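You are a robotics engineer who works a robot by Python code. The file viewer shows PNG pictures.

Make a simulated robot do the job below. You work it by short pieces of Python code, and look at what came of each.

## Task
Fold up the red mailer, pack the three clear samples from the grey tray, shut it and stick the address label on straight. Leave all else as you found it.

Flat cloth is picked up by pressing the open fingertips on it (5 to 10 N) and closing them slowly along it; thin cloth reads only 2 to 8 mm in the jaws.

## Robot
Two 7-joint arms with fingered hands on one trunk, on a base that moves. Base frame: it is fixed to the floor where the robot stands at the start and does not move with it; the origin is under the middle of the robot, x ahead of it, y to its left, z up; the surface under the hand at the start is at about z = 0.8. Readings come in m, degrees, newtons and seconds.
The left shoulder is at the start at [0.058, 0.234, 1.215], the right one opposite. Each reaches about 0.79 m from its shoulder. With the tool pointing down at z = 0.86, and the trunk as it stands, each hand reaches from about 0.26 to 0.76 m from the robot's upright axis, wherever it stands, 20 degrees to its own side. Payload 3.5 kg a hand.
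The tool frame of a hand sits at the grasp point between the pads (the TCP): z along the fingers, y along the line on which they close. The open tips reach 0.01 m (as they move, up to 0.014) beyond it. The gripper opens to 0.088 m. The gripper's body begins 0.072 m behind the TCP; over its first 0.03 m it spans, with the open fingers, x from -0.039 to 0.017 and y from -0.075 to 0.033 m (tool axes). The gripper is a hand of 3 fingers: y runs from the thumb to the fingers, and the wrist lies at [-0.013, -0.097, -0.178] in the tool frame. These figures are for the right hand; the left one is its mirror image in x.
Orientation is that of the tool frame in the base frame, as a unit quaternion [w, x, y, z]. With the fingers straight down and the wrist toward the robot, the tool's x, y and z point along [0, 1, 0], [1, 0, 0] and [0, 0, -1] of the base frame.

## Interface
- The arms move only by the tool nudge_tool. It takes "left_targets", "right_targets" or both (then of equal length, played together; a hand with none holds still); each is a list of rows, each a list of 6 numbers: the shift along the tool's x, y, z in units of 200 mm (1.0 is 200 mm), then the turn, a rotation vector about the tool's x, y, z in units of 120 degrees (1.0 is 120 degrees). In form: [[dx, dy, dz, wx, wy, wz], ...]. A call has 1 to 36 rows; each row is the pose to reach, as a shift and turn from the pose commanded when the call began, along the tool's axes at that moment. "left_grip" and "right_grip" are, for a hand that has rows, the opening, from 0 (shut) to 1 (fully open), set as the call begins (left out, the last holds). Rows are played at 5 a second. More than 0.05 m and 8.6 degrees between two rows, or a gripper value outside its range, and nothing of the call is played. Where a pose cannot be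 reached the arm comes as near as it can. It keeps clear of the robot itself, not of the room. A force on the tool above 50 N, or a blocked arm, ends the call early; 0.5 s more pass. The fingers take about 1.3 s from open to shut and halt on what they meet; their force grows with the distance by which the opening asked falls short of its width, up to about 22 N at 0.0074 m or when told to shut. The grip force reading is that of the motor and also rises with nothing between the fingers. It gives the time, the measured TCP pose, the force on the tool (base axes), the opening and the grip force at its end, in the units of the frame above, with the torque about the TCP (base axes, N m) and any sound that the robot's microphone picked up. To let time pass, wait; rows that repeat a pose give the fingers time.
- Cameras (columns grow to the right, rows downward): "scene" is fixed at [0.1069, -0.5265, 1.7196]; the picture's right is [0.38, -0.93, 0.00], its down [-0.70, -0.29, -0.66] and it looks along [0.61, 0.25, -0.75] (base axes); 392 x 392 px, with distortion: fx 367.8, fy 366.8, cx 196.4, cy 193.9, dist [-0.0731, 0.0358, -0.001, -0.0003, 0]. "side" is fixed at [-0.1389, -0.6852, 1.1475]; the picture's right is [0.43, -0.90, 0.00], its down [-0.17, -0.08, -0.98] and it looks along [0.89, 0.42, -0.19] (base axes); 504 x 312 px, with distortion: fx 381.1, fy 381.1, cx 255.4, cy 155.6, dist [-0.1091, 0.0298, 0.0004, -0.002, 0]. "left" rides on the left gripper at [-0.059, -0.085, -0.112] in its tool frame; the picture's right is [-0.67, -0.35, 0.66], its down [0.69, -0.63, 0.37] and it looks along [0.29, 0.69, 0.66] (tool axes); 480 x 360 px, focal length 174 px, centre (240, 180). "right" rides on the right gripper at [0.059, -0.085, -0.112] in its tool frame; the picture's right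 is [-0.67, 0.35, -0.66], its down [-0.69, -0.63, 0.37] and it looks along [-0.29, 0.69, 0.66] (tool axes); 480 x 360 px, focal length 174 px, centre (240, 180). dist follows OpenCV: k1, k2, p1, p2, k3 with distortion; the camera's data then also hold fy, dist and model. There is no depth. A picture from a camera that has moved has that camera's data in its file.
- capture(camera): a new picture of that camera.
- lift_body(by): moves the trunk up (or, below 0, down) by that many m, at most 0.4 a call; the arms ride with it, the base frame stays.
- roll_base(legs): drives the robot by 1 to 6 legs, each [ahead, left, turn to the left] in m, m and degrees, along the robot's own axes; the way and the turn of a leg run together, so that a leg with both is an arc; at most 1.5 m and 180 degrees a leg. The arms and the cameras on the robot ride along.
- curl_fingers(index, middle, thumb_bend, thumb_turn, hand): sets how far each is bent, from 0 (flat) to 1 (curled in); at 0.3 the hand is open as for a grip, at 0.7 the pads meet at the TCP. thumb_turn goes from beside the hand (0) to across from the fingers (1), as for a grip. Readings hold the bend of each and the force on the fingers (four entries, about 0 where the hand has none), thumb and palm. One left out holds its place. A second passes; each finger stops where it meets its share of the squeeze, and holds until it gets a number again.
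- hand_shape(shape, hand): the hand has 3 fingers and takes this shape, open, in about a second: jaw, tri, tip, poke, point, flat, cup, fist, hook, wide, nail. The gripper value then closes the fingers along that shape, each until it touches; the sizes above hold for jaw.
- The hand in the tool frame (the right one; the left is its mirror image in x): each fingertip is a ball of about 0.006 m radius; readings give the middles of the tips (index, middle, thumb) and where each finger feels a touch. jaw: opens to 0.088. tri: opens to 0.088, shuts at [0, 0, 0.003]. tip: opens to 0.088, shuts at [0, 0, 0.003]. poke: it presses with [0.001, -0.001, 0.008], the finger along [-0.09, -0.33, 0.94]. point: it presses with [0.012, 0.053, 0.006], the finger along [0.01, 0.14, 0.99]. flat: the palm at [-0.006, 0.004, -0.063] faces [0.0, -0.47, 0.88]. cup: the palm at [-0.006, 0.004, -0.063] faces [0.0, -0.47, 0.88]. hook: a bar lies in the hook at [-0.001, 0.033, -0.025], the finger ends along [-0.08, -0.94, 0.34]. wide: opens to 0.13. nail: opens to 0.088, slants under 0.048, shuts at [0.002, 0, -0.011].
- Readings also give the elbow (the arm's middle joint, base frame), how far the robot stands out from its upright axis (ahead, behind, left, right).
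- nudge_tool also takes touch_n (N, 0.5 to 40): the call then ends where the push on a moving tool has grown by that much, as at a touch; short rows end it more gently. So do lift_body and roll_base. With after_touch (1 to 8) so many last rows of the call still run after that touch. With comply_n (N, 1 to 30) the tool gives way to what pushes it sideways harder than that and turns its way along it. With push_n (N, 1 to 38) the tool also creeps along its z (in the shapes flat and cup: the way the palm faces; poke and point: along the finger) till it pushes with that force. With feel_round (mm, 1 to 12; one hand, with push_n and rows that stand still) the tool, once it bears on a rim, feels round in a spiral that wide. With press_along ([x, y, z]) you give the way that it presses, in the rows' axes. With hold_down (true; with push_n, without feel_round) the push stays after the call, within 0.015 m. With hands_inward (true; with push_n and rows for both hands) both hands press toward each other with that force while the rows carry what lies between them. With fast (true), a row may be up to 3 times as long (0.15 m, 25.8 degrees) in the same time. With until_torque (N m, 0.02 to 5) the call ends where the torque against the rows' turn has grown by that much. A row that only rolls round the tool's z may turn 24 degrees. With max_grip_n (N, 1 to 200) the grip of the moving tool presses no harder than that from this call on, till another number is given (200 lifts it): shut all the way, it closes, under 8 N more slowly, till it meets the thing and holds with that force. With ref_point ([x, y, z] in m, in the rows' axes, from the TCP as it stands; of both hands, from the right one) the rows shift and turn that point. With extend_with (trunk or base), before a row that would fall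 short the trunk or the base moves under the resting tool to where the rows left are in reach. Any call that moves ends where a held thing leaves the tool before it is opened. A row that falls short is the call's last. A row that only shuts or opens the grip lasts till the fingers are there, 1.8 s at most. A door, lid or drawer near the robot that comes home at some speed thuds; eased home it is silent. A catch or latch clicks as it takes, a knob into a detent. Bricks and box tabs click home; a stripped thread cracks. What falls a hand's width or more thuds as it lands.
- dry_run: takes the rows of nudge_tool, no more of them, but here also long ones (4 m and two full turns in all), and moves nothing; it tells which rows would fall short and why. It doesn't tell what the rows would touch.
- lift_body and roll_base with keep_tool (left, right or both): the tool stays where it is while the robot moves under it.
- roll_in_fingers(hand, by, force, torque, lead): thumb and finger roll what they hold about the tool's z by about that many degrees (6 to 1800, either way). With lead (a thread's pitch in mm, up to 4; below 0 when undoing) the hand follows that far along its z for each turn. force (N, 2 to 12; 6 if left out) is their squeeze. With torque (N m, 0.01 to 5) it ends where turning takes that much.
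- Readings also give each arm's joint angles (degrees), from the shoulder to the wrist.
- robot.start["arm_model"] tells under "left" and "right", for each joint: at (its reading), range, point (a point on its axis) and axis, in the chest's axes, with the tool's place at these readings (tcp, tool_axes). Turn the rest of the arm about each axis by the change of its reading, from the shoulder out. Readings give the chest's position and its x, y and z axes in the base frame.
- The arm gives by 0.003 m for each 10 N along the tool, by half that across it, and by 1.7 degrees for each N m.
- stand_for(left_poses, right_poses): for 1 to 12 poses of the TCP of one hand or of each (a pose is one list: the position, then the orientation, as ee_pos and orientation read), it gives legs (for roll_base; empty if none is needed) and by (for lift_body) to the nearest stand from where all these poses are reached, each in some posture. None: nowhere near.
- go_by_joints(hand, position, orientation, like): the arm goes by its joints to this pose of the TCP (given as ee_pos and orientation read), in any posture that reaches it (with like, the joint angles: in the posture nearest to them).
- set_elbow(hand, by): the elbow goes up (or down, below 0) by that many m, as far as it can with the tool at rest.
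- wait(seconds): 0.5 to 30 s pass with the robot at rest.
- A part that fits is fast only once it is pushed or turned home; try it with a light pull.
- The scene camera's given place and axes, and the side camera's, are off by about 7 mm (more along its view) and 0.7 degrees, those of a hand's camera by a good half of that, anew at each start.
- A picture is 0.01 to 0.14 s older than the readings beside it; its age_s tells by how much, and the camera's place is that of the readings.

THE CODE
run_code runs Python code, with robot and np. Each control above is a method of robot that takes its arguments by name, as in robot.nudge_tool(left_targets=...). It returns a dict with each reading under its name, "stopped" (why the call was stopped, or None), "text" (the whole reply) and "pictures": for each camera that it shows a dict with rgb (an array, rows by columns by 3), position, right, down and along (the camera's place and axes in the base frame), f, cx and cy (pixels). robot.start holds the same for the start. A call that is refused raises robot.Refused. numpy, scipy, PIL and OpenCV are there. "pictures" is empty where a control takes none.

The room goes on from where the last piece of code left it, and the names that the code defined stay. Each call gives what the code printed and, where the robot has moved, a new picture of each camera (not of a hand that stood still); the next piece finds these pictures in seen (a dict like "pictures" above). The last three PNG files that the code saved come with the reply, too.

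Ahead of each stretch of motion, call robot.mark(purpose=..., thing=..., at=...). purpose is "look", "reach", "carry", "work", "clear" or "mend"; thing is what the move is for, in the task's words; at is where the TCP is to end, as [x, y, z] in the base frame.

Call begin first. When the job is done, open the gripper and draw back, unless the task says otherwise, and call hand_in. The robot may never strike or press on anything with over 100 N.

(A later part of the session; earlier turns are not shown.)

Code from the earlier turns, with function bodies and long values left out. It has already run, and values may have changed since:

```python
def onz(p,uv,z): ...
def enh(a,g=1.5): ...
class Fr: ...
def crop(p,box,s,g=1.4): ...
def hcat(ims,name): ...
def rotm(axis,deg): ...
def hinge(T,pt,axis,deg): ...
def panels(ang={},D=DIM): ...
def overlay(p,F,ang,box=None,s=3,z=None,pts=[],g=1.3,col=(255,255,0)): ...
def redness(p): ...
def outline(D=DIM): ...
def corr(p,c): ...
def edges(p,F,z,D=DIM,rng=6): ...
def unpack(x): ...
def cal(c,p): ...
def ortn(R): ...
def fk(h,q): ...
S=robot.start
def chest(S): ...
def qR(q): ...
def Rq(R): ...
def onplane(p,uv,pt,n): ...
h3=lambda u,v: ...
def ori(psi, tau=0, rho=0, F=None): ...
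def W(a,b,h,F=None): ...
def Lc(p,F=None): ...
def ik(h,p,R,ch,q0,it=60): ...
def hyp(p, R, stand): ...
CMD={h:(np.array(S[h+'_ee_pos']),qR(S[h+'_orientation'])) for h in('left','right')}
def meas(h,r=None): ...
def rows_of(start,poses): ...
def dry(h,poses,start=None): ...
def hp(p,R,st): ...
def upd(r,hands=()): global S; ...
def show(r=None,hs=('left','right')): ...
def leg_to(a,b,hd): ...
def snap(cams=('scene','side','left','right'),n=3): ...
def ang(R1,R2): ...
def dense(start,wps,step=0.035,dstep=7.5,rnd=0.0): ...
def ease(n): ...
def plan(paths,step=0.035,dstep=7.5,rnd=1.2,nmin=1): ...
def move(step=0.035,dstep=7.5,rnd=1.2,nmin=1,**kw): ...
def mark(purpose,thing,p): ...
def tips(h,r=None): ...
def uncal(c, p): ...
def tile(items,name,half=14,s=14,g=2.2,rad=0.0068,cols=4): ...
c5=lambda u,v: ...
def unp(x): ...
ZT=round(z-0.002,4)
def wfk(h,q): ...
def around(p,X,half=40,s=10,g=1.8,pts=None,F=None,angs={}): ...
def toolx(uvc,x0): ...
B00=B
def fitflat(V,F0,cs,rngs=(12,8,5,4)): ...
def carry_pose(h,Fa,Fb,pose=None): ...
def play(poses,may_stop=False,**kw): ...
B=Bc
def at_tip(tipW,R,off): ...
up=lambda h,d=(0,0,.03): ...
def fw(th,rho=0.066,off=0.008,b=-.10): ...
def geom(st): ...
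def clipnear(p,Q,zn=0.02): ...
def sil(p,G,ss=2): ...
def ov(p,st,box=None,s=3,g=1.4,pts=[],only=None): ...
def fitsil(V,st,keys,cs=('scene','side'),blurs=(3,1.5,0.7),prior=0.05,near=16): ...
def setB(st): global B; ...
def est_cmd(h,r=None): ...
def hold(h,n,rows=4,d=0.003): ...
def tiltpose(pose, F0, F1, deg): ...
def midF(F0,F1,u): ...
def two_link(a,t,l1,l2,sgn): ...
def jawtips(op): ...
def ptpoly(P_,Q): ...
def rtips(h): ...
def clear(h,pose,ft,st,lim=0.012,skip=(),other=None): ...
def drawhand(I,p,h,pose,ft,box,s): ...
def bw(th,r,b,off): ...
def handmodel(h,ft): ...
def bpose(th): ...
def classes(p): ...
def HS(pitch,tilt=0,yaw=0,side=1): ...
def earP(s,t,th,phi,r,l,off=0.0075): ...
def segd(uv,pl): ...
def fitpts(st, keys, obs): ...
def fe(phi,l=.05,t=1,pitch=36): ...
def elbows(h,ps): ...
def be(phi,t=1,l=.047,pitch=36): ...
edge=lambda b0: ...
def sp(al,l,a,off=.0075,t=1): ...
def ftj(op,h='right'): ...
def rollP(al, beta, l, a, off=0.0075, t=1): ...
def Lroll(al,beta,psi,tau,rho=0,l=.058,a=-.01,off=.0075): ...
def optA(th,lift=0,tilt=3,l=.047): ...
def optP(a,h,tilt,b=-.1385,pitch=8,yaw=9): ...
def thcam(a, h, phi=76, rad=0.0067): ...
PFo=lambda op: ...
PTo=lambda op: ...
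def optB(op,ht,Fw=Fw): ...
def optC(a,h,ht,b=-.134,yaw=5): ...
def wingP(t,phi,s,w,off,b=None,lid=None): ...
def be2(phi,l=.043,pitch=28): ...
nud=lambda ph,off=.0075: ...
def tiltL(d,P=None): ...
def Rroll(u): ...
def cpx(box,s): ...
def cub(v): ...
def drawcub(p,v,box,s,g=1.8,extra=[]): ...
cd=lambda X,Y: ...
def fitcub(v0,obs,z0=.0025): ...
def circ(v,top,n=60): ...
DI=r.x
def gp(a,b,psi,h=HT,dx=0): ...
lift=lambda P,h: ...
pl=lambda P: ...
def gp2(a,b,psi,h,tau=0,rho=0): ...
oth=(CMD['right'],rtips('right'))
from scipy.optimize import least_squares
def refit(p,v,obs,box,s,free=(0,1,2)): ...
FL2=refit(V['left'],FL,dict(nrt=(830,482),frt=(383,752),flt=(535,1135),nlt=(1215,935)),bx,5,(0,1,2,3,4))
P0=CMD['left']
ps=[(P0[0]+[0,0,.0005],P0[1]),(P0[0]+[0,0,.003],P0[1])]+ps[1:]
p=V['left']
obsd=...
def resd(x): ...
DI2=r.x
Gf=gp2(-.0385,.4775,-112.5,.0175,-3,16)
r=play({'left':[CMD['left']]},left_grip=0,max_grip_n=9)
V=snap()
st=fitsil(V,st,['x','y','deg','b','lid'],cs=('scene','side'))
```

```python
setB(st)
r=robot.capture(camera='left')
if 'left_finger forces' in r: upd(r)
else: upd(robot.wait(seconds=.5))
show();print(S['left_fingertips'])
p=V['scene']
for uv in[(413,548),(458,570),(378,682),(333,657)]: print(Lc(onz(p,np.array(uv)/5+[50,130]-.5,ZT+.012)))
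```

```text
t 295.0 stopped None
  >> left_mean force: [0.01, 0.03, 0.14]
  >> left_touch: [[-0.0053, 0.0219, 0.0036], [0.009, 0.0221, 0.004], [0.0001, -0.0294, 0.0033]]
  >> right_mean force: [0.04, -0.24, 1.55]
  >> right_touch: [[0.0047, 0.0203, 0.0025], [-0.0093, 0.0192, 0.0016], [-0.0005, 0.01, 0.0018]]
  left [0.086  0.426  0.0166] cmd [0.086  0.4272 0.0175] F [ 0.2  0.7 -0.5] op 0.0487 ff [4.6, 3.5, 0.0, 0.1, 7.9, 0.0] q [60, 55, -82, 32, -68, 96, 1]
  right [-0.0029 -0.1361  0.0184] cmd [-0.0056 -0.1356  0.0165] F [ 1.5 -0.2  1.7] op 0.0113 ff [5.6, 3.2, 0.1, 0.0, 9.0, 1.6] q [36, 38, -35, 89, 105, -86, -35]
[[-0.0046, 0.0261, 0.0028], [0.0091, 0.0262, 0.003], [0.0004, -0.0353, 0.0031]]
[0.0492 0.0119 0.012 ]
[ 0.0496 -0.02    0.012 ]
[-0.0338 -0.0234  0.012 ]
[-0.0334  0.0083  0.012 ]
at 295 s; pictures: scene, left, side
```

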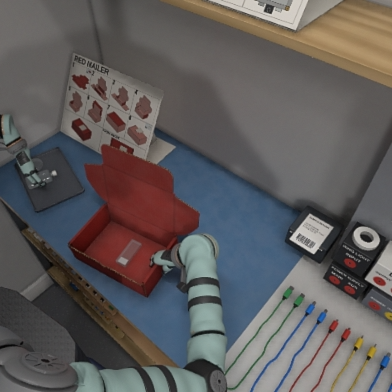

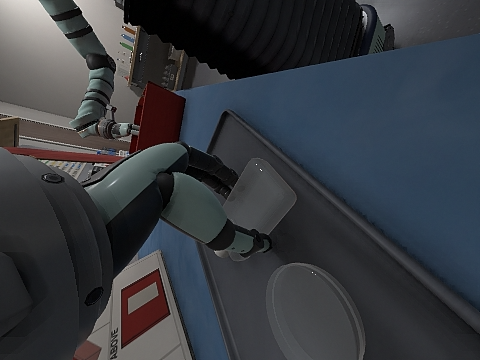

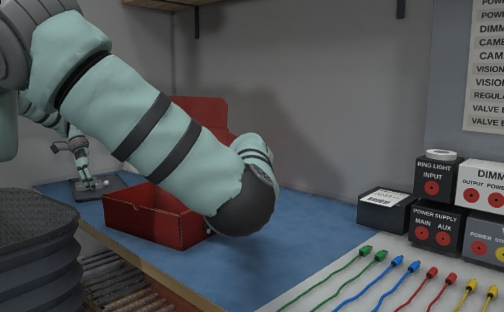

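```python
Pf=(W(.005,.0535,.0145),ori(-92,-3,16))
G=CMD['left']
wp=[lift(G,.055),(W(.05,.35,.10),ori(-114,-3,16)),(W(.0,.24,.118),ori(-100,-3,16)),(W(-.002,.11,.12),Pf[1]),(W(.003,.056,.095),Pf[1]),lift(Pf,.03)]
ps=plan({'left':wp},step=.028,rnd=.9)['left']
oth=(meas('right'),rtips('right'))
bad=False
for P in ps+[Pf]:
    c=clear('left',P,np.array(rtips('left')),st,.016,other=oth);cap=P[0]+P[1]@(G[1].T@B00.v([.066*np.cos(np.radians(-22.5)),.066*np.sin(np.radians(-22.5)),0]))
    print(Lc(P[0]),'cap',Lc(cap),c)
```

```text
[0.086  0.4272 0.0336] cap [0.1424 0.393  0.0336] {}
[0.0823 0.4192 0.0551] cap [0.1391 0.3857 0.0551] {}
[0.074  0.4014 0.07  ] cap [0.1318 0.3696 0.07  ] {}
[0.0639 0.3799 0.0826] cap [0.1229 0.3501 0.0826] {}
[0.0538 0.3581 0.0942] cap [0.1138 0.3306 0.0942] {}
[0.0433 0.3352 0.102 ] cap [0.1044 0.3104 0.102 ] {}
[0.0323 0.3112 0.1064] cap [0.0947 0.2896 0.1064] {}
[0.0214 0.287  0.1103] cap [0.0848 0.2688 0.1103] {}
[0.0104 0.2629 0.1143] cap [0.0747 0.2481 0.1143] {}
[0.0025 0.2379 0.1172] cap [0.0674 0.2262 0.1172] {}
[-0.0004  0.2118  0.1184] cap [0.0649 0.2023 0.1184] {}
[-0.0008  0.185   0.1188] cap [0.0647 0.1774 0.1188] {}
[-0.0013  0.1582  0.1193] cap [0.0645 0.1524 0.1193] {}
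[-0.0016  0.1314  0.1195] cap [0.0643 0.1275 0.1195] {}
[-0.0011  0.1055  0.1157] cap [0.0649 0.1029 0.1157] {}
[0.0007 0.0808 0.1065] cap [0.0667 0.0785 0.1065] {}
[0.0026 0.0624 0.0914] cap [0.0686 0.0601 0.0914] {'thumbtip/rL': 14, 'thumbtip/iL': 14}
[0.0038 0.055  0.0688] cap [0.0698 0.0527 0.0688] {'thumbtip/rL': 16, 'thumbtip/iL': 16}
[0.0046 0.054  0.0421] cap [0.0706 0.0517 0.0421] {'thenar/rL': 15, 'thumb/rL': 13, 'thenar/iL': 15, 'thumb/iL': 13, 'thumbtip/iL': 15}
[0.005  0.0535 0.03  ] cap [0.071  0.0512 0.03  ] {'indextip/floor': 16, 'thenar/rL': 10, 'thumb/rL': 12, 'thenar/iL': 10, 'thumb/iL': 12, 'thumbtip/iL': 15}
[0.005  0.0535 0.0145] cap [0.071  0.0512 0.0145] {'thumbtip/floor': 4, 'indextip/floor': 0, 'middletip/floor': 4, 'cam/f': 14, 'cam/fL': 15, 'thenar/fL': 13, 'thumb/fL': 15, 'cam/sL': 11, 'thenar/sL': 16, 'cam/rL': 12, 'thenar/rL': 12, 'thumb/rL': 14, 'cam/iL': 15, 'thenar/iL': 9, 'thumb/iL': 11, 'thumbtip/iL': 15, 'thumbtip/table': 7, 'indextip/table': 3, 'middletip/table': 7}
at 295 s; pictures: none, as the robot has not moved
```

```python
Pf=(W(.002,.0535,.0135),ori(-93,-3,16))
wp=[lift(G,.055),(W(.05,.35,.10),ori(-114,-3,16)),(W(.0,.24,.118),ori(-100,-3,16)),(W(-.002,.11,.12),Pf[1]),(W(.001,.056,.095),Pf[1]),lift(Pf,.03)]
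mark('carry','clear flask sample into the red mailer',Pf[0])
move(left=wp,step=.028,rnd=.9);show(hs=('left',))
r=move(left=[Pf],step=.005,touch_n=1.2);show()
V=snap(('left','right','scene'));hcat([crop(V['left'],(100,60,420,360),3),crop(V['scene'],(50,150,220,310),5)],'a.png')
```

```text
t 299.8 stopped None
  >> left_touch: [[-0.0047, 0.0211, 0.003], [0.0096, 0.021, 0.0045], [-0.0001, -0.0318, 0.0031]]
  >> right_touch: [[0.0051, 0.0198, 0.0029], [-0.0101, 0.0203, 0.0021], [0.0006, 0.0099, 0.0008]]
  >> left joints allow a turn about the tool's z of: [220.0, -20.0]
  left [0.0027 0.0556 0.0324] cmd [0.002  0.0535 0.03  ] F [-0.4  0.2 -0.1] op 0.0466 ff [4.1, 3.6, 0.0, 0.0, 7.7, 0.0] q [68, 47, -86, 104, -127, 37, 154]
t 301.6 stopped stopped in row 5 (left hand): the force on the tool changed by as much as was asked; the commanded pose now lies on the row's line, as far along as the tool got
  >> left_touch: [[-0.0054, 0.0211, 0.0034], [0.0087, 0.0216, 0.0042], [0.0002, -0.0306, 0.0033]]
  >> right_touch: [[0.0052, 0.0202, 0.0033], [-0.009, 0.02, 0.0025], [0.001, 0.0097, 0.001]]
  >> left joints allow a turn about the tool's z of: [210.0, -20.0]
  >> stopped in row 5 (left hand): the force on the tool changed by as much as was asked; the commanded pose now lies on the row's line, as far along as the tool got
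  left [0.0029 0.0541 0.0166] cmd [0.0029 0.0541 0.0166] F [ 1.   0.3 -0.4] op 0.0478 ff [4.5, 3.6, 0.1, 0.0, 8.2, 0.0] q [66, 46, -86, 102, -128, 36, 153]
  right [-0.0041 -0.1369  0.0174] cmd [-0.0056 -0.1356  0.0165] F [0.1 1.  1.6] op 0.0116 ff [5.7, 2.9, 0.0, 0.0, 8.5, 2.0] q [36, 38, -35, 89, 105, -87, -34]
at 302 s; pictures: scene, left, side, a.png
```

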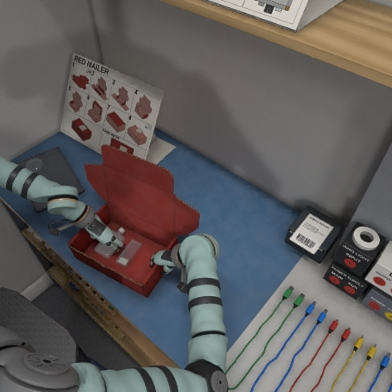

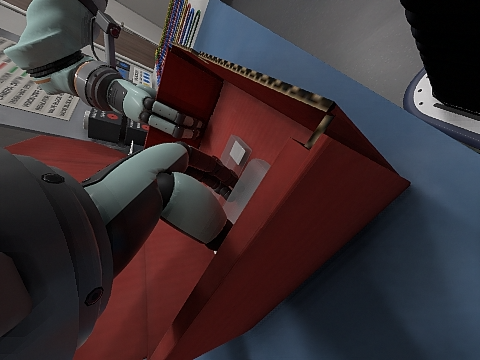

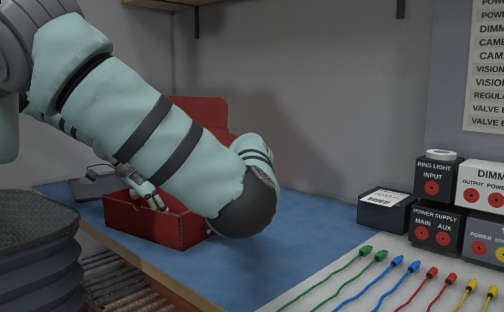

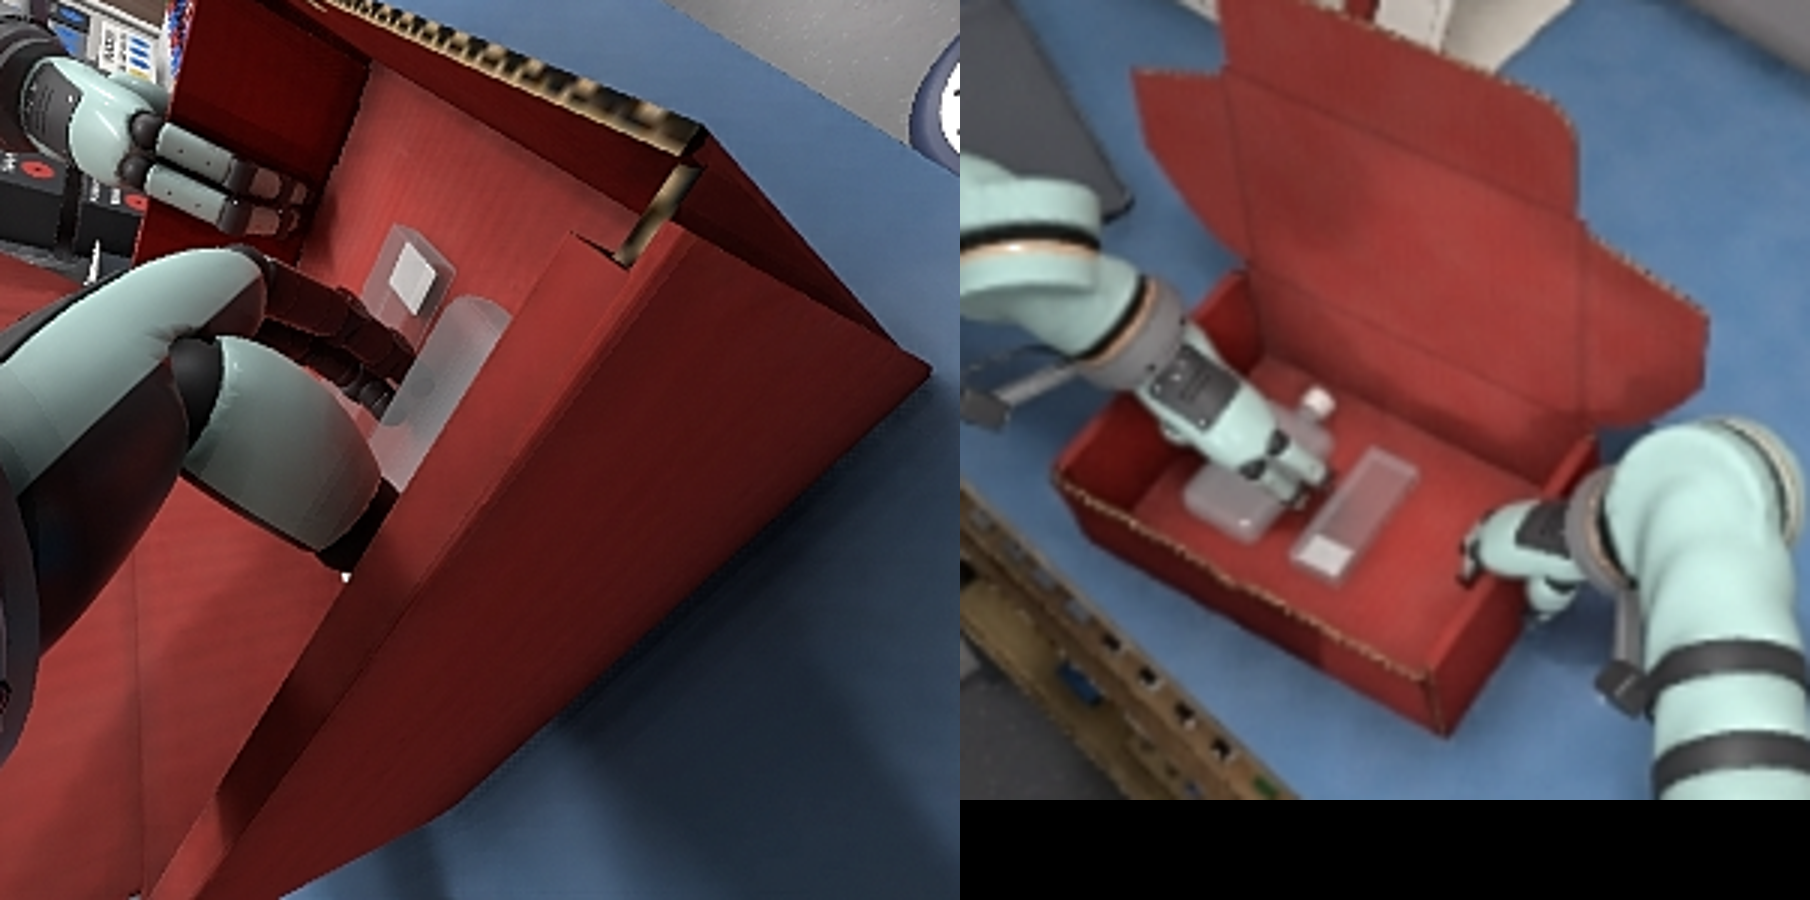

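```python
P0=CMD['left'];d=B.v([0,.0035,0])
Gd=gp2(-.003,.5555,5,.0125,0,0)
rel=[(P0[0]+d*.5,P0[1]),(P0[0]+d+[0,0,.002],P0[1])]
wp1=[(P0[0]+d+[0,0,.05],P0[1]),(W(.002,.062,.105),ori(-91,-2,14))]
wp2=[(W(0,.14,.116),ori(-84,-1,10)),(W(.01,.27,.11),ori(-55,0,5)),(W(.09,.44,.085),ori(-14,0,0)),lift(Gd,.05)]
ps=rel+plan({'left':wp1+wp2},step=.03,rnd=.9)['left']
for P,e in zip(ps,elbows('left',ps)): print(Lc(P[0]),clear('left',P,ftj(.06),st,.014,other=oth),Lc(e[0],B00),e[1].round())
print(dry('left',ps+[Gd])['text'])
```

```text
[0.0029 0.0559 0.0166] {'thumbtip/floor': 7, 'indextip/floor': 1, 'middletip/floor': 5, 'thenar/fL': 10, 'thumb/fL': 12, 'thumbtip/fL': 14, 'thenar/sL': 13, 'thenar/rL': 9, 'thumb/rL': 11, 'thenar/iL': 7, 'thumb/iL': 9, 'thumbtip/iL': 10, 'thumbtip/table': 10, 'indextip/table': 4, 'middletip/table': 8} [-0.2367  0.4122  0.3117] [  66.   46.  -87.  101. -127.   36.  153.]
[0.0029 0.0576 0.0186] {'thumbtip/floor': 9, 'indextip/floor': 3, 'middletip/floor': 7, 'thenar/fL': 9, 'thumb/fL': 11, 'thumbtip/fL': 12, 'thumb/bL': 13, 'thumbtip/bL': 13, 'thenar/sL': 11, 'thumb/sL': 13, 'thenar/rL': 6, 'thumb/rL': 8, 'thenar/iL': 5, 'thumb/iL': 7, 'thumbtip/iL': 8, 'thumbtip/table': 12, 'indextip/table': 6, 'middletip/table': 10} [-0.2372  0.4138  0.3134] [  66.   46.  -87.  101. -127.   36.  153.]
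[0.0029 0.0554 0.0345] {'thenar/rL': 9, 'thumb/rL': 10, 'thenar/iL': 9, 'thumb/iL': 9, 'thumbtip/iL': 10} [-0.2352  0.4158  0.3226] [  68.   47.  -86.  103. -126.   38.  153.]
[0.0028 0.0578 0.0642] {'thumb/rL': 9, 'thumbtip/rL': 9, 'thumb/iL': 9, 'thumbtip/iL': 9} [-0.2349  0.4232  0.3416] [  71.   50.  -85.  107. -124.   40.  153.]
[0.0023 0.0634 0.0913] {'thumbtip/rL': 12, 'thumbtip/iL': 12} [-0.2377  0.4319  0.3589] [  73.   53.  -84.  110. -121.   42.  153.]
[0.0015 0.0814 0.1067] {} [-0.2486  0.4468  0.3708] [  73.   57.  -83.  112. -117.   43.  152.]
[0.0008 0.11   0.1118] {} [-0.2668  0.4656  0.3789] [  72.   62.  -82.  114. -113.   42.  151.]
[0.0008 0.1396 0.1146] {} [-0.2868  0.4827  0.3858] [  71.   67.  -81.  115. -110.   41.  150.]
[0.0023 0.1693 0.1146] {} [-0.3076  0.4973  0.391 ] [  69.   71.  -80.  116. -109.   39.  152.]
[0.0045 0.199  0.1133] {} [-0.328   0.5093  0.396 ] [  66.   76.  -79.  117. -109.   37.  157.]
[0.0068 0.2287 0.1119] {} [-0.3474  0.5187  0.4017] [  64.   80.  -79.  117. -110.   35.  161.]
[0.0101 0.2582 0.1103] {} [-0.3646  0.5256  0.4073] [  62.   83.  -78.  117. -109.   34.  165.]
[0.0181 0.2862 0.1075] {} [-0.3764  0.5296  0.4108] [  60.   86.  -77.  115. -108.   32.  168.]
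[0.0303 0.3131 0.1037] {} [-0.3841  0.532   0.4089] [  57.   87.  -75.  111. -108.   31.  171.]
[0.0429 0.3399 0.0997] {} [-0.3973  0.5354  0.3884] [  46.   85.  -61.  107. -109.   35.  171.]
[0.0555 0.3667 0.0958] {} [-0.4073  0.5362  0.3671] [  37.   83.  -50.  103. -112.   40.  171.]
[0.0681 0.3934 0.0919] {} [-0.4135  0.5345  0.3461] [  30.   80.  -40.   98. -115.   44.  171.]
[0.0807 0.4201 0.0878] {} [-0.4154  0.5308  0.3267] [  27.   76.  -33.   93. -119.   49.  171.]
[0.0946 0.4449 0.0804] {} [-0.4102  0.526   0.3135] [  27.   73.  -31.   87. -121.   51.  171.]
[0.11   0.4674 0.0687] {} [-0.3988  0.5203  0.3044] [  29.   70.  -31.   80. -121.   50.  170.]
[0.1258 0.4891 0.0558] {} [-0.3839  0.5123  0.2949] [  32.   67.  -32.   72. -121.   49.  168.]
[0.1329 0.4989 0.05  ] {} [-0.3761  0.5079  0.291 ] [  33.   65.  -32.   68. -120.   49.  167.]
every row is in reach
left fingertips at the last pose, as now bent (base frame): [[0.757, 0.338, 0.809], [0.76, 0.353, 0.809], [0.699, 0.354, 0.809]]
at 302 s; pictures: scene, side
```

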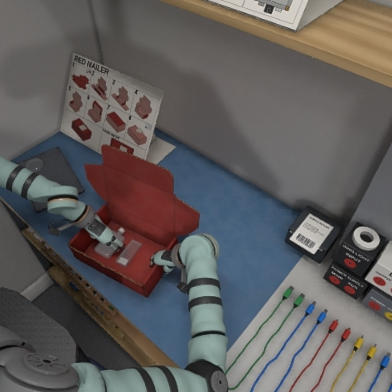

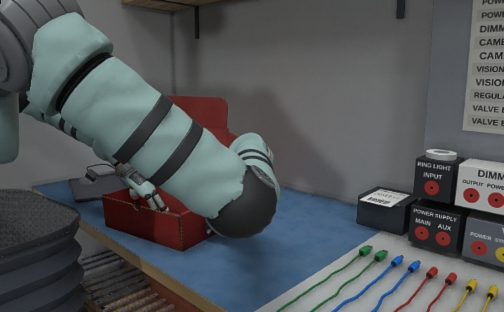

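```python
mark('clear','clear flask sample',ps[5][0])
play({'left':ps[:6]},left_grip=.68)
mark('reach','clear dish sample',Gd[0])
play({'left':ps[6:]},left_grip=.9);show();print(S['left_fingertips'])
V=snap()
print(Lc(meas('left')[0],B00),Lc(CMD['left'][0],B00),Lc(S['left_elbow'],B00))
drawcub(V['left'],[],(150,110,430,360),5,1.6,extra=[circ(DI2,0),circ(DI2,1.15)]).save('a.png')
hcat([crop(V['scene'],(0,130,200,330),4),crop(V['side'],(20,130,260,280),4)],'b.png')
```

```text
t 307.2 stopped None
  >> right_touch: [[0.005, 0.0204, 0.0032], [-0.0089, 0.0201, 0.0025], [0.0013, 0.0098, 0.0012]]
  >> left joints allow a turn about the tool's z of: [40.0, 0.0]
  left [0.1294 0.4991 0.0476] cmd [0.1329 0.4989 0.05  ] F [ 0.2  0.7 -0.6] op 0.08 ff [0.1, 0.0, 0.0, 0.1, 0.1, 0.0] q [33, 67, -35, 69, -118, 47, 169]
  right [-0.0033 -0.1362  0.0187] cmd [-0.0056 -0.1356  0.0165] F [ 0.3 -0.2  1.7] op 0.0113 ff [5.6, 3.0, 0.1, 0.0, 9.2, 1.7] q [36, 38, -35, 89, 105, -87, -34]
[[-0.0056, 0.0449, 0.0048], [0.0106, 0.0449, 0.0041], [-0.0011, -0.0462, 0.003]]
[-0.0065  0.5552  0.0476] [-0.003   0.5555  0.05  ] [-0.3792  0.5086  0.3021]
at 307 s; pictures: scene, left, side, a.png, b.png
```

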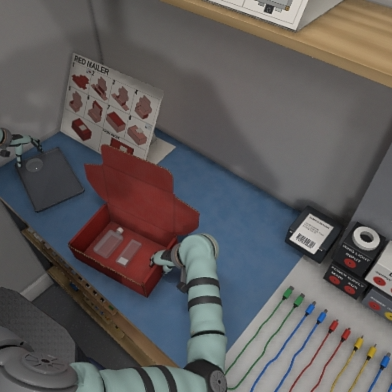

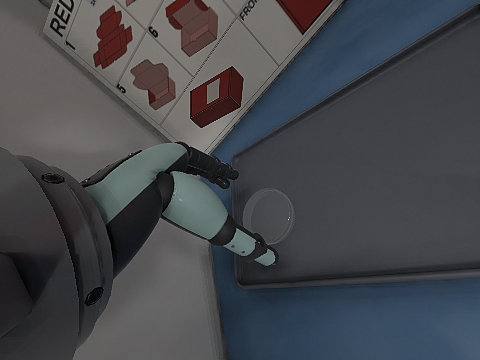

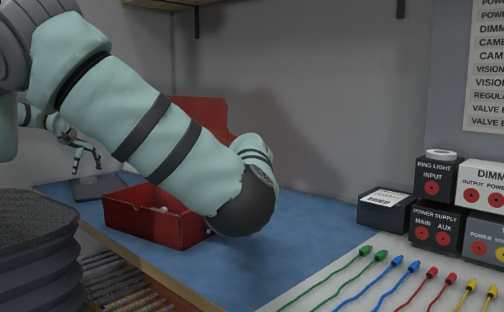

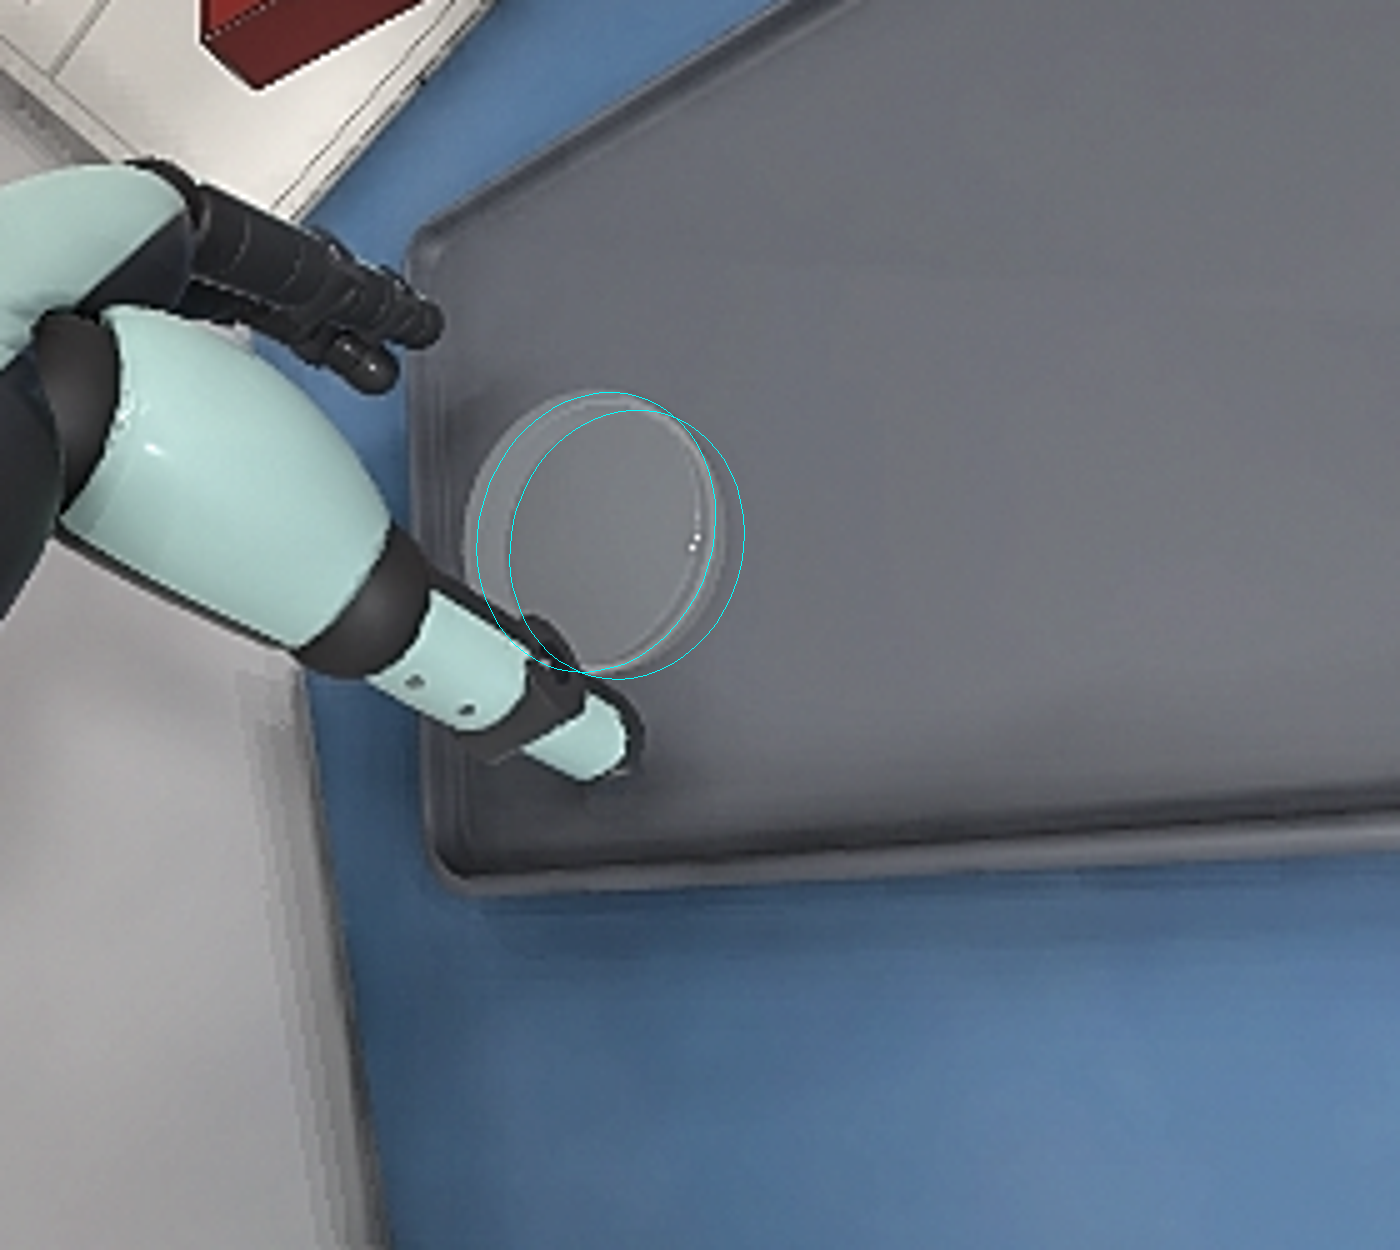

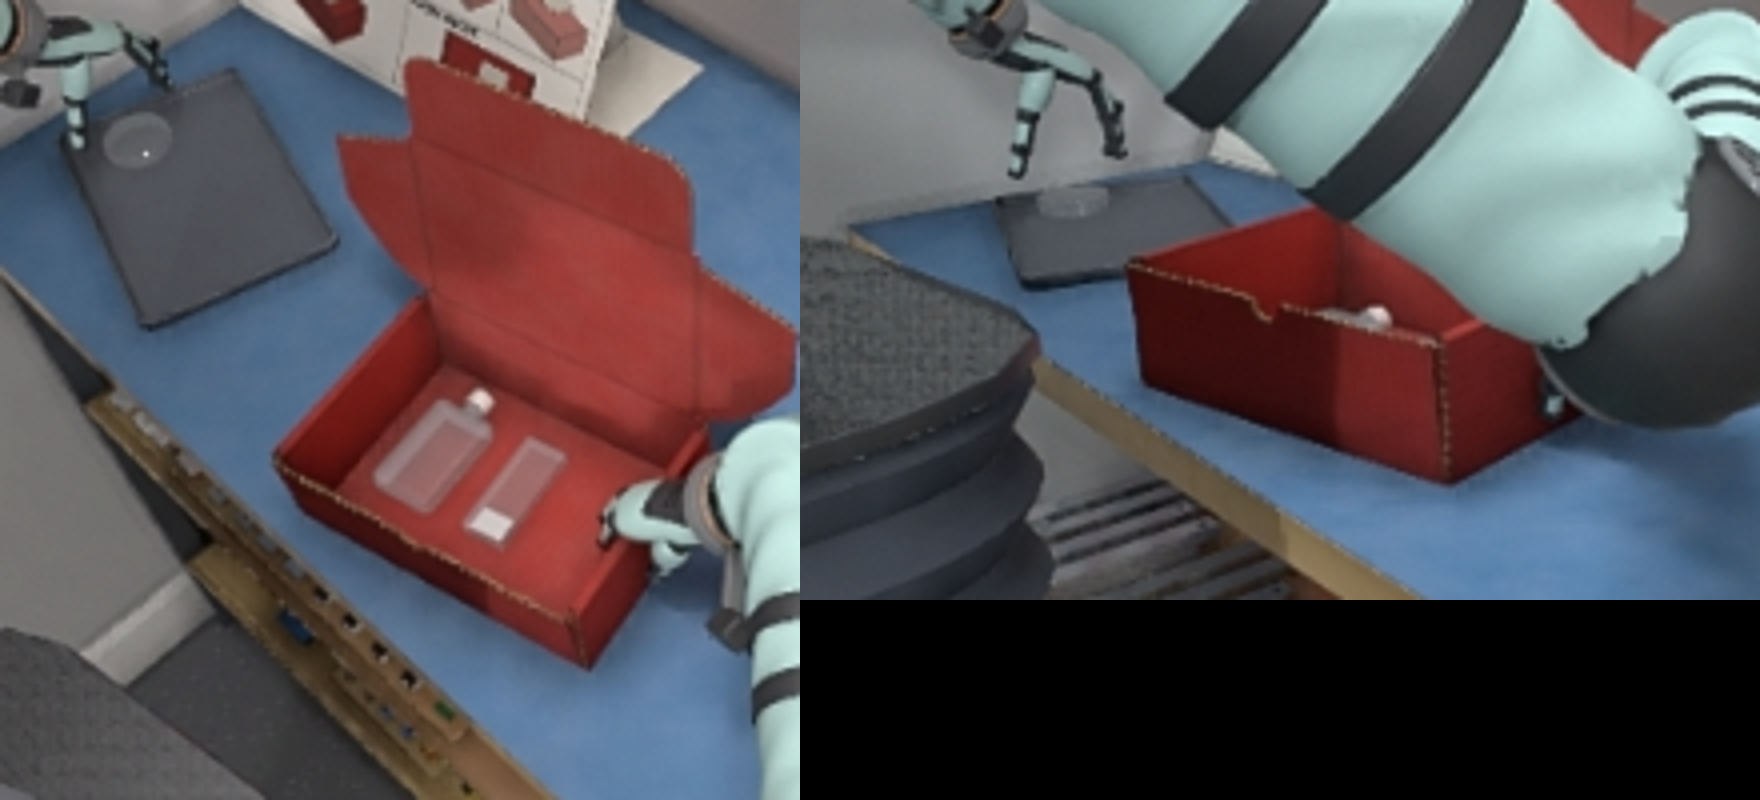

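```python
CARD3=V['left'];p=V['left']
for uv in[(520,868),(650,862),(800,855)]: print(Lc(onz(p,np.array(uv)/5+[150,110]-.5,ZT+.012),B00))
for uv in[(430,450),(435,700)]: print(Lc(onz(p,np.array(uv)/5+[150,110]-.5,ZT+.012),B00))
obsd=[((465,550),1),((500,440),1),((590,390),1),((716,510),1),((690,615),1),((600,672),1),((730,520),0)]
def resd(x):
    o=[]
    for uv,top in obsd:
        X=onz(p,np.array(uv)/5+[150,110]-.5,ZT+.004+.0115*top);l=B00.l(X);o.append(np.hypot(l[0]-x[0],l[1]-x[1])-x[2])
    return o
r=least_squares(resd,DI2[:3]);print(r.x.round(4),(r.fun*1000).round(1))
```

```text
[-0.0526  0.5968  0.012 ]
[-0.0618  0.5709  0.012 ]
[-0.0705  0.5464  0.012 ]
[0.0395 0.5843 0.012 ]
[-0.0158  0.6048  0.012 ]
[-0.0043  0.5554  0.0296] [-0.3  0.7 -0.3  1.   1.3 -0.7 -1.7]
at 307 s; pictures: none, as the robot has not moved
```

```python
CMD['left']=meas('left')
Gd=gp2(-.0038,.5545,4,.012,1,0)
r=move(left=[lift(Gd,.025),Gd],step=.008,touch_n=2);show(hs=('left',));print(Lc(tips('left'),B00))
V=snap(('left',));crop(V['left'],(150,110,400,300),5).save('a.png')
```

```text
t 309.2 stopped None
  >> left_touch: [-, [0.0066, 0.0471, 0.0098], [0.0004, -0.0459, 0.0099]]
  >> right_touch: [[0.0049, 0.0195, 0.0032], [-0.0086, 0.0201, 0.0022], [0.0011, 0.0107, 0.0006]]
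  >> left joints allow a turn about the tool's z of: [0.0, 0.0]
  left [0.134  0.4982 0.0121] cmd [0.132 0.498 0.012] F [-0.6  0.9  1.1] op 0.0801 ff [0.0, 0.9, 0.1, 0.0, 0.5, 0.0] q [33, 62, -35, 62, -116, 42, 163]
[[ 0.0434  0.5525  0.008 ]
 [ 0.0423  0.5679  0.0098]
 [-0.0478  0.5506  0.0083]]
at 309 s; pictures: scene, left, side, a.png
```

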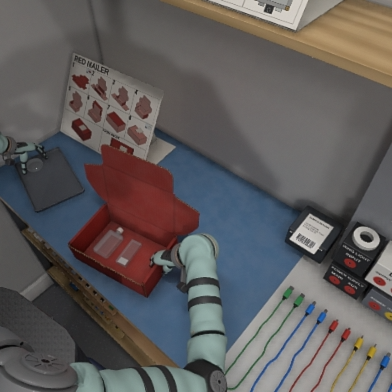

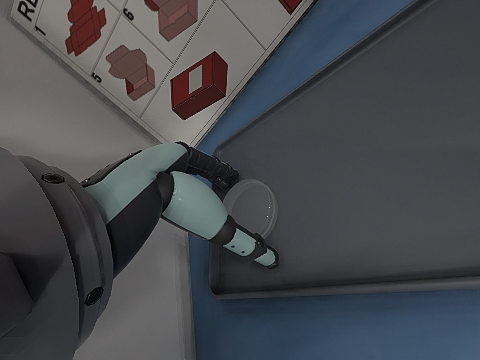

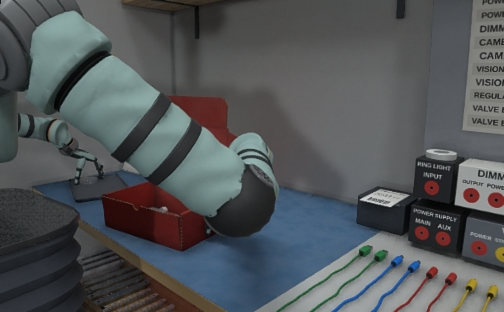

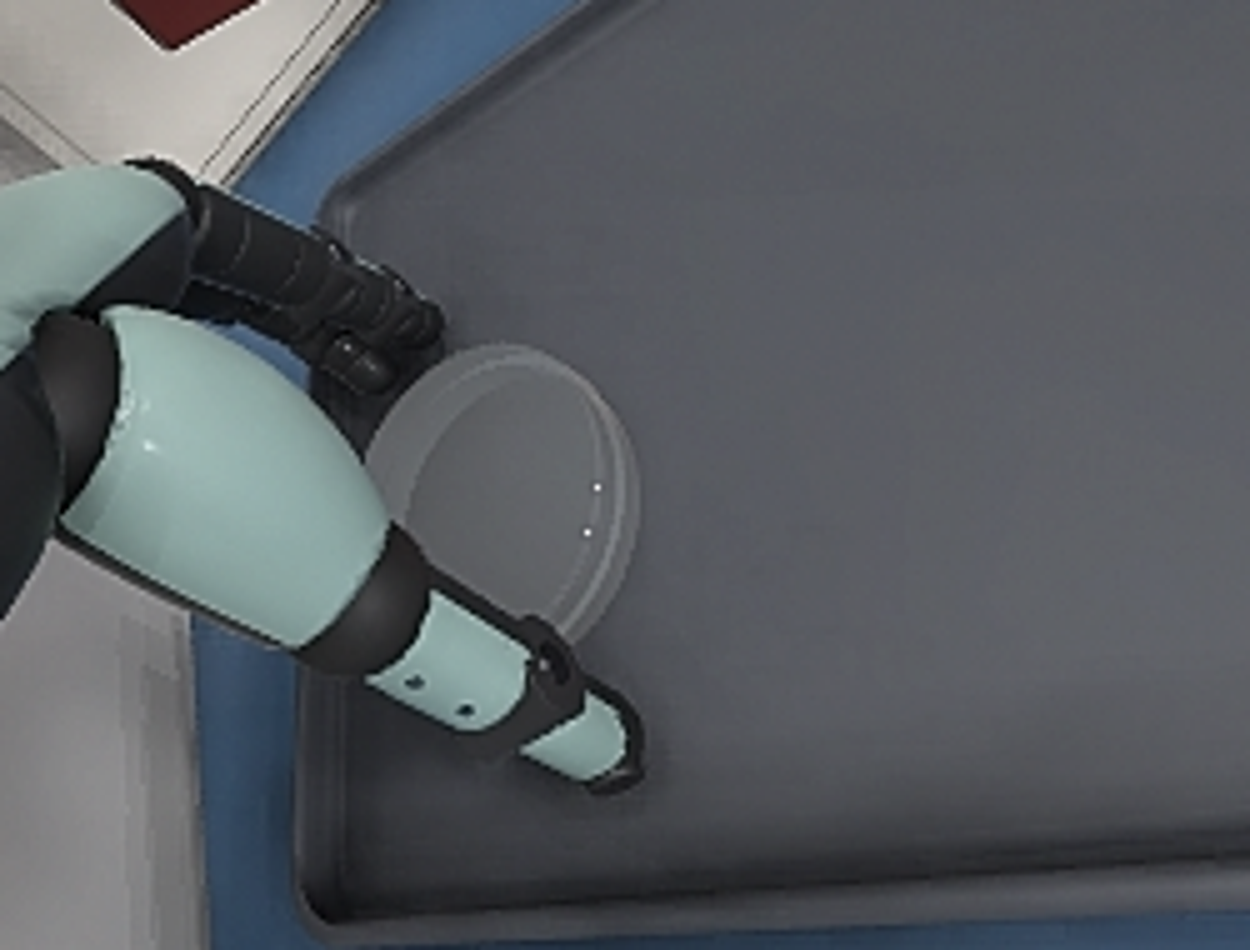

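```python
P=up('left',(0,0,.0012))
r=play({'left':[P]*8},left_grip=0,max_grip_n=9);show(hs=('left',));print(S['left_fingertips'])
V=snap(('left',));crop(V['left'],(150,110,400,300),5).save('a.png')
```

```text
t 311.2 stopped None
  >> left_mean force: [-0.26, 0.1, 1.45]
  >> left_touch: [-, [0.0079, 0.0288, 0.0028], [-0.0008, -0.029, 0.0056]]
  >> right_mean force: [0.27, -0.13, 1.11]
  >> right_touch: [[0.005, 0.0194, 0.0025], [-0.0094, 0.02, 0.0016], [0.0004, 0.0092, 0.001]]
  >> left joints allow a turn about the tool's z of: [0.0, 0.0]
  left [0.1348 0.4986 0.013 ] cmd [0.132  0.498  0.0132] F [-0.9  0.4  2.4] op 0.0591 ff [0.1, 4.5, 0.1, 0.1, 7.0, 0.0] q [33, 62, -35, 62, -116, 43, 163]
[[-0.0044, 0.038, 0.0058], [0.0085, 0.0321, 0.0031], [-0.0003, -0.0317, 0.0029]]
at 311 s; pictures: scene, left, side, a.png
```

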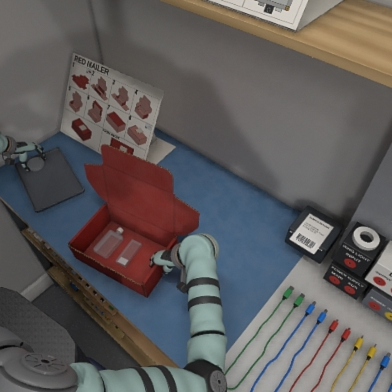

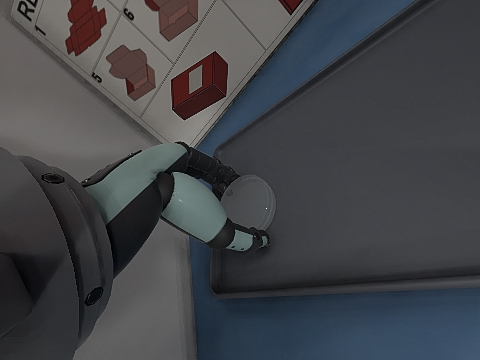

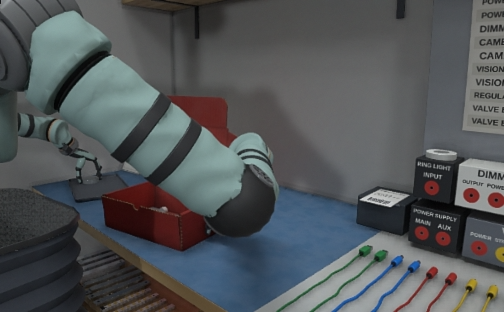

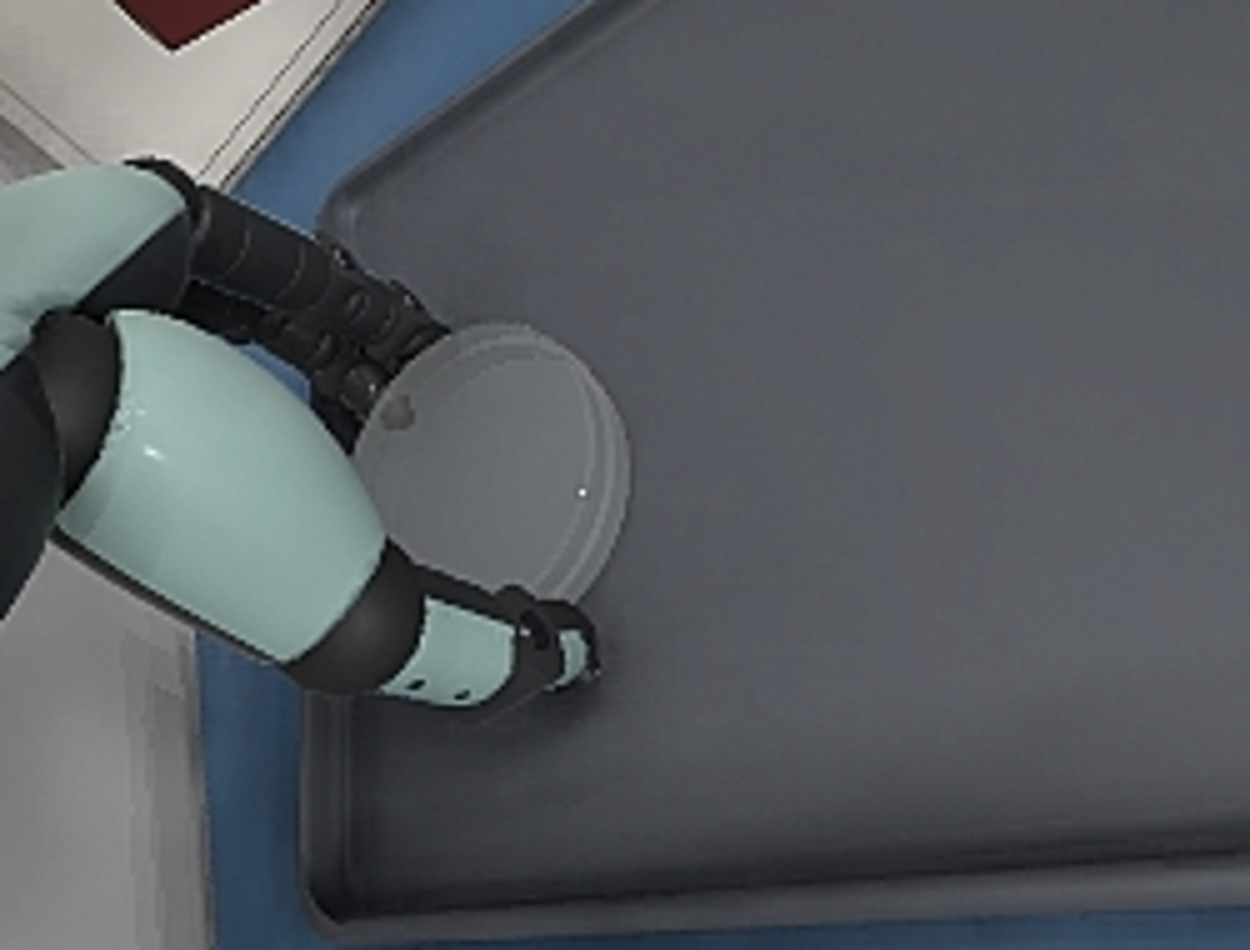

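```python
Pd=(W(-.012,-.056,.0115),ori(-12,1,0))
mark('carry','clear dish sample into the red mailer',Pd[0])
G=CMD['left']
r=play({'left':[(G[0]+[0,0,z],G[1]) for z in(.0005,.0015,.003,.006,.010)]});show(hs=('left',));print(S['left_fingertips'])
V=snap(('left',));crop(V['left'],(150,110,400,300),5).save('a.png')
```

```text
t 312.8 stopped None
  >> left_touch: [[-0.0041, 0.0309, 0.001], [0.0075, 0.0278, 0.0032], [0.0013, -0.0259, -0.0001]]
  >> right_touch: [[0.0052, 0.0194, 0.0032], [-0.0087, 0.0205, 0.0019], [-0.0007, 0.0105, 0.0008]]
  >> left joints allow a turn about the tool's z of: [40.0, 0.0]
  left [0.1348 0.4995 0.0226] cmd [0.132  0.498  0.0232] F [ 0.  -0.1  0.2] op 0.0547 ff [0.5, 6.0, 0.0, 0.0, 5.8, 0.0] q [33, 63, -35, 64, -116, 43, 164]
[[-0.005, 0.0368, 0.0049], [0.0088, 0.0314, 0.0036], [0.0007, -0.0294, 0.0034]]
at 313 s; pictures: scene, left, side, a.png
```

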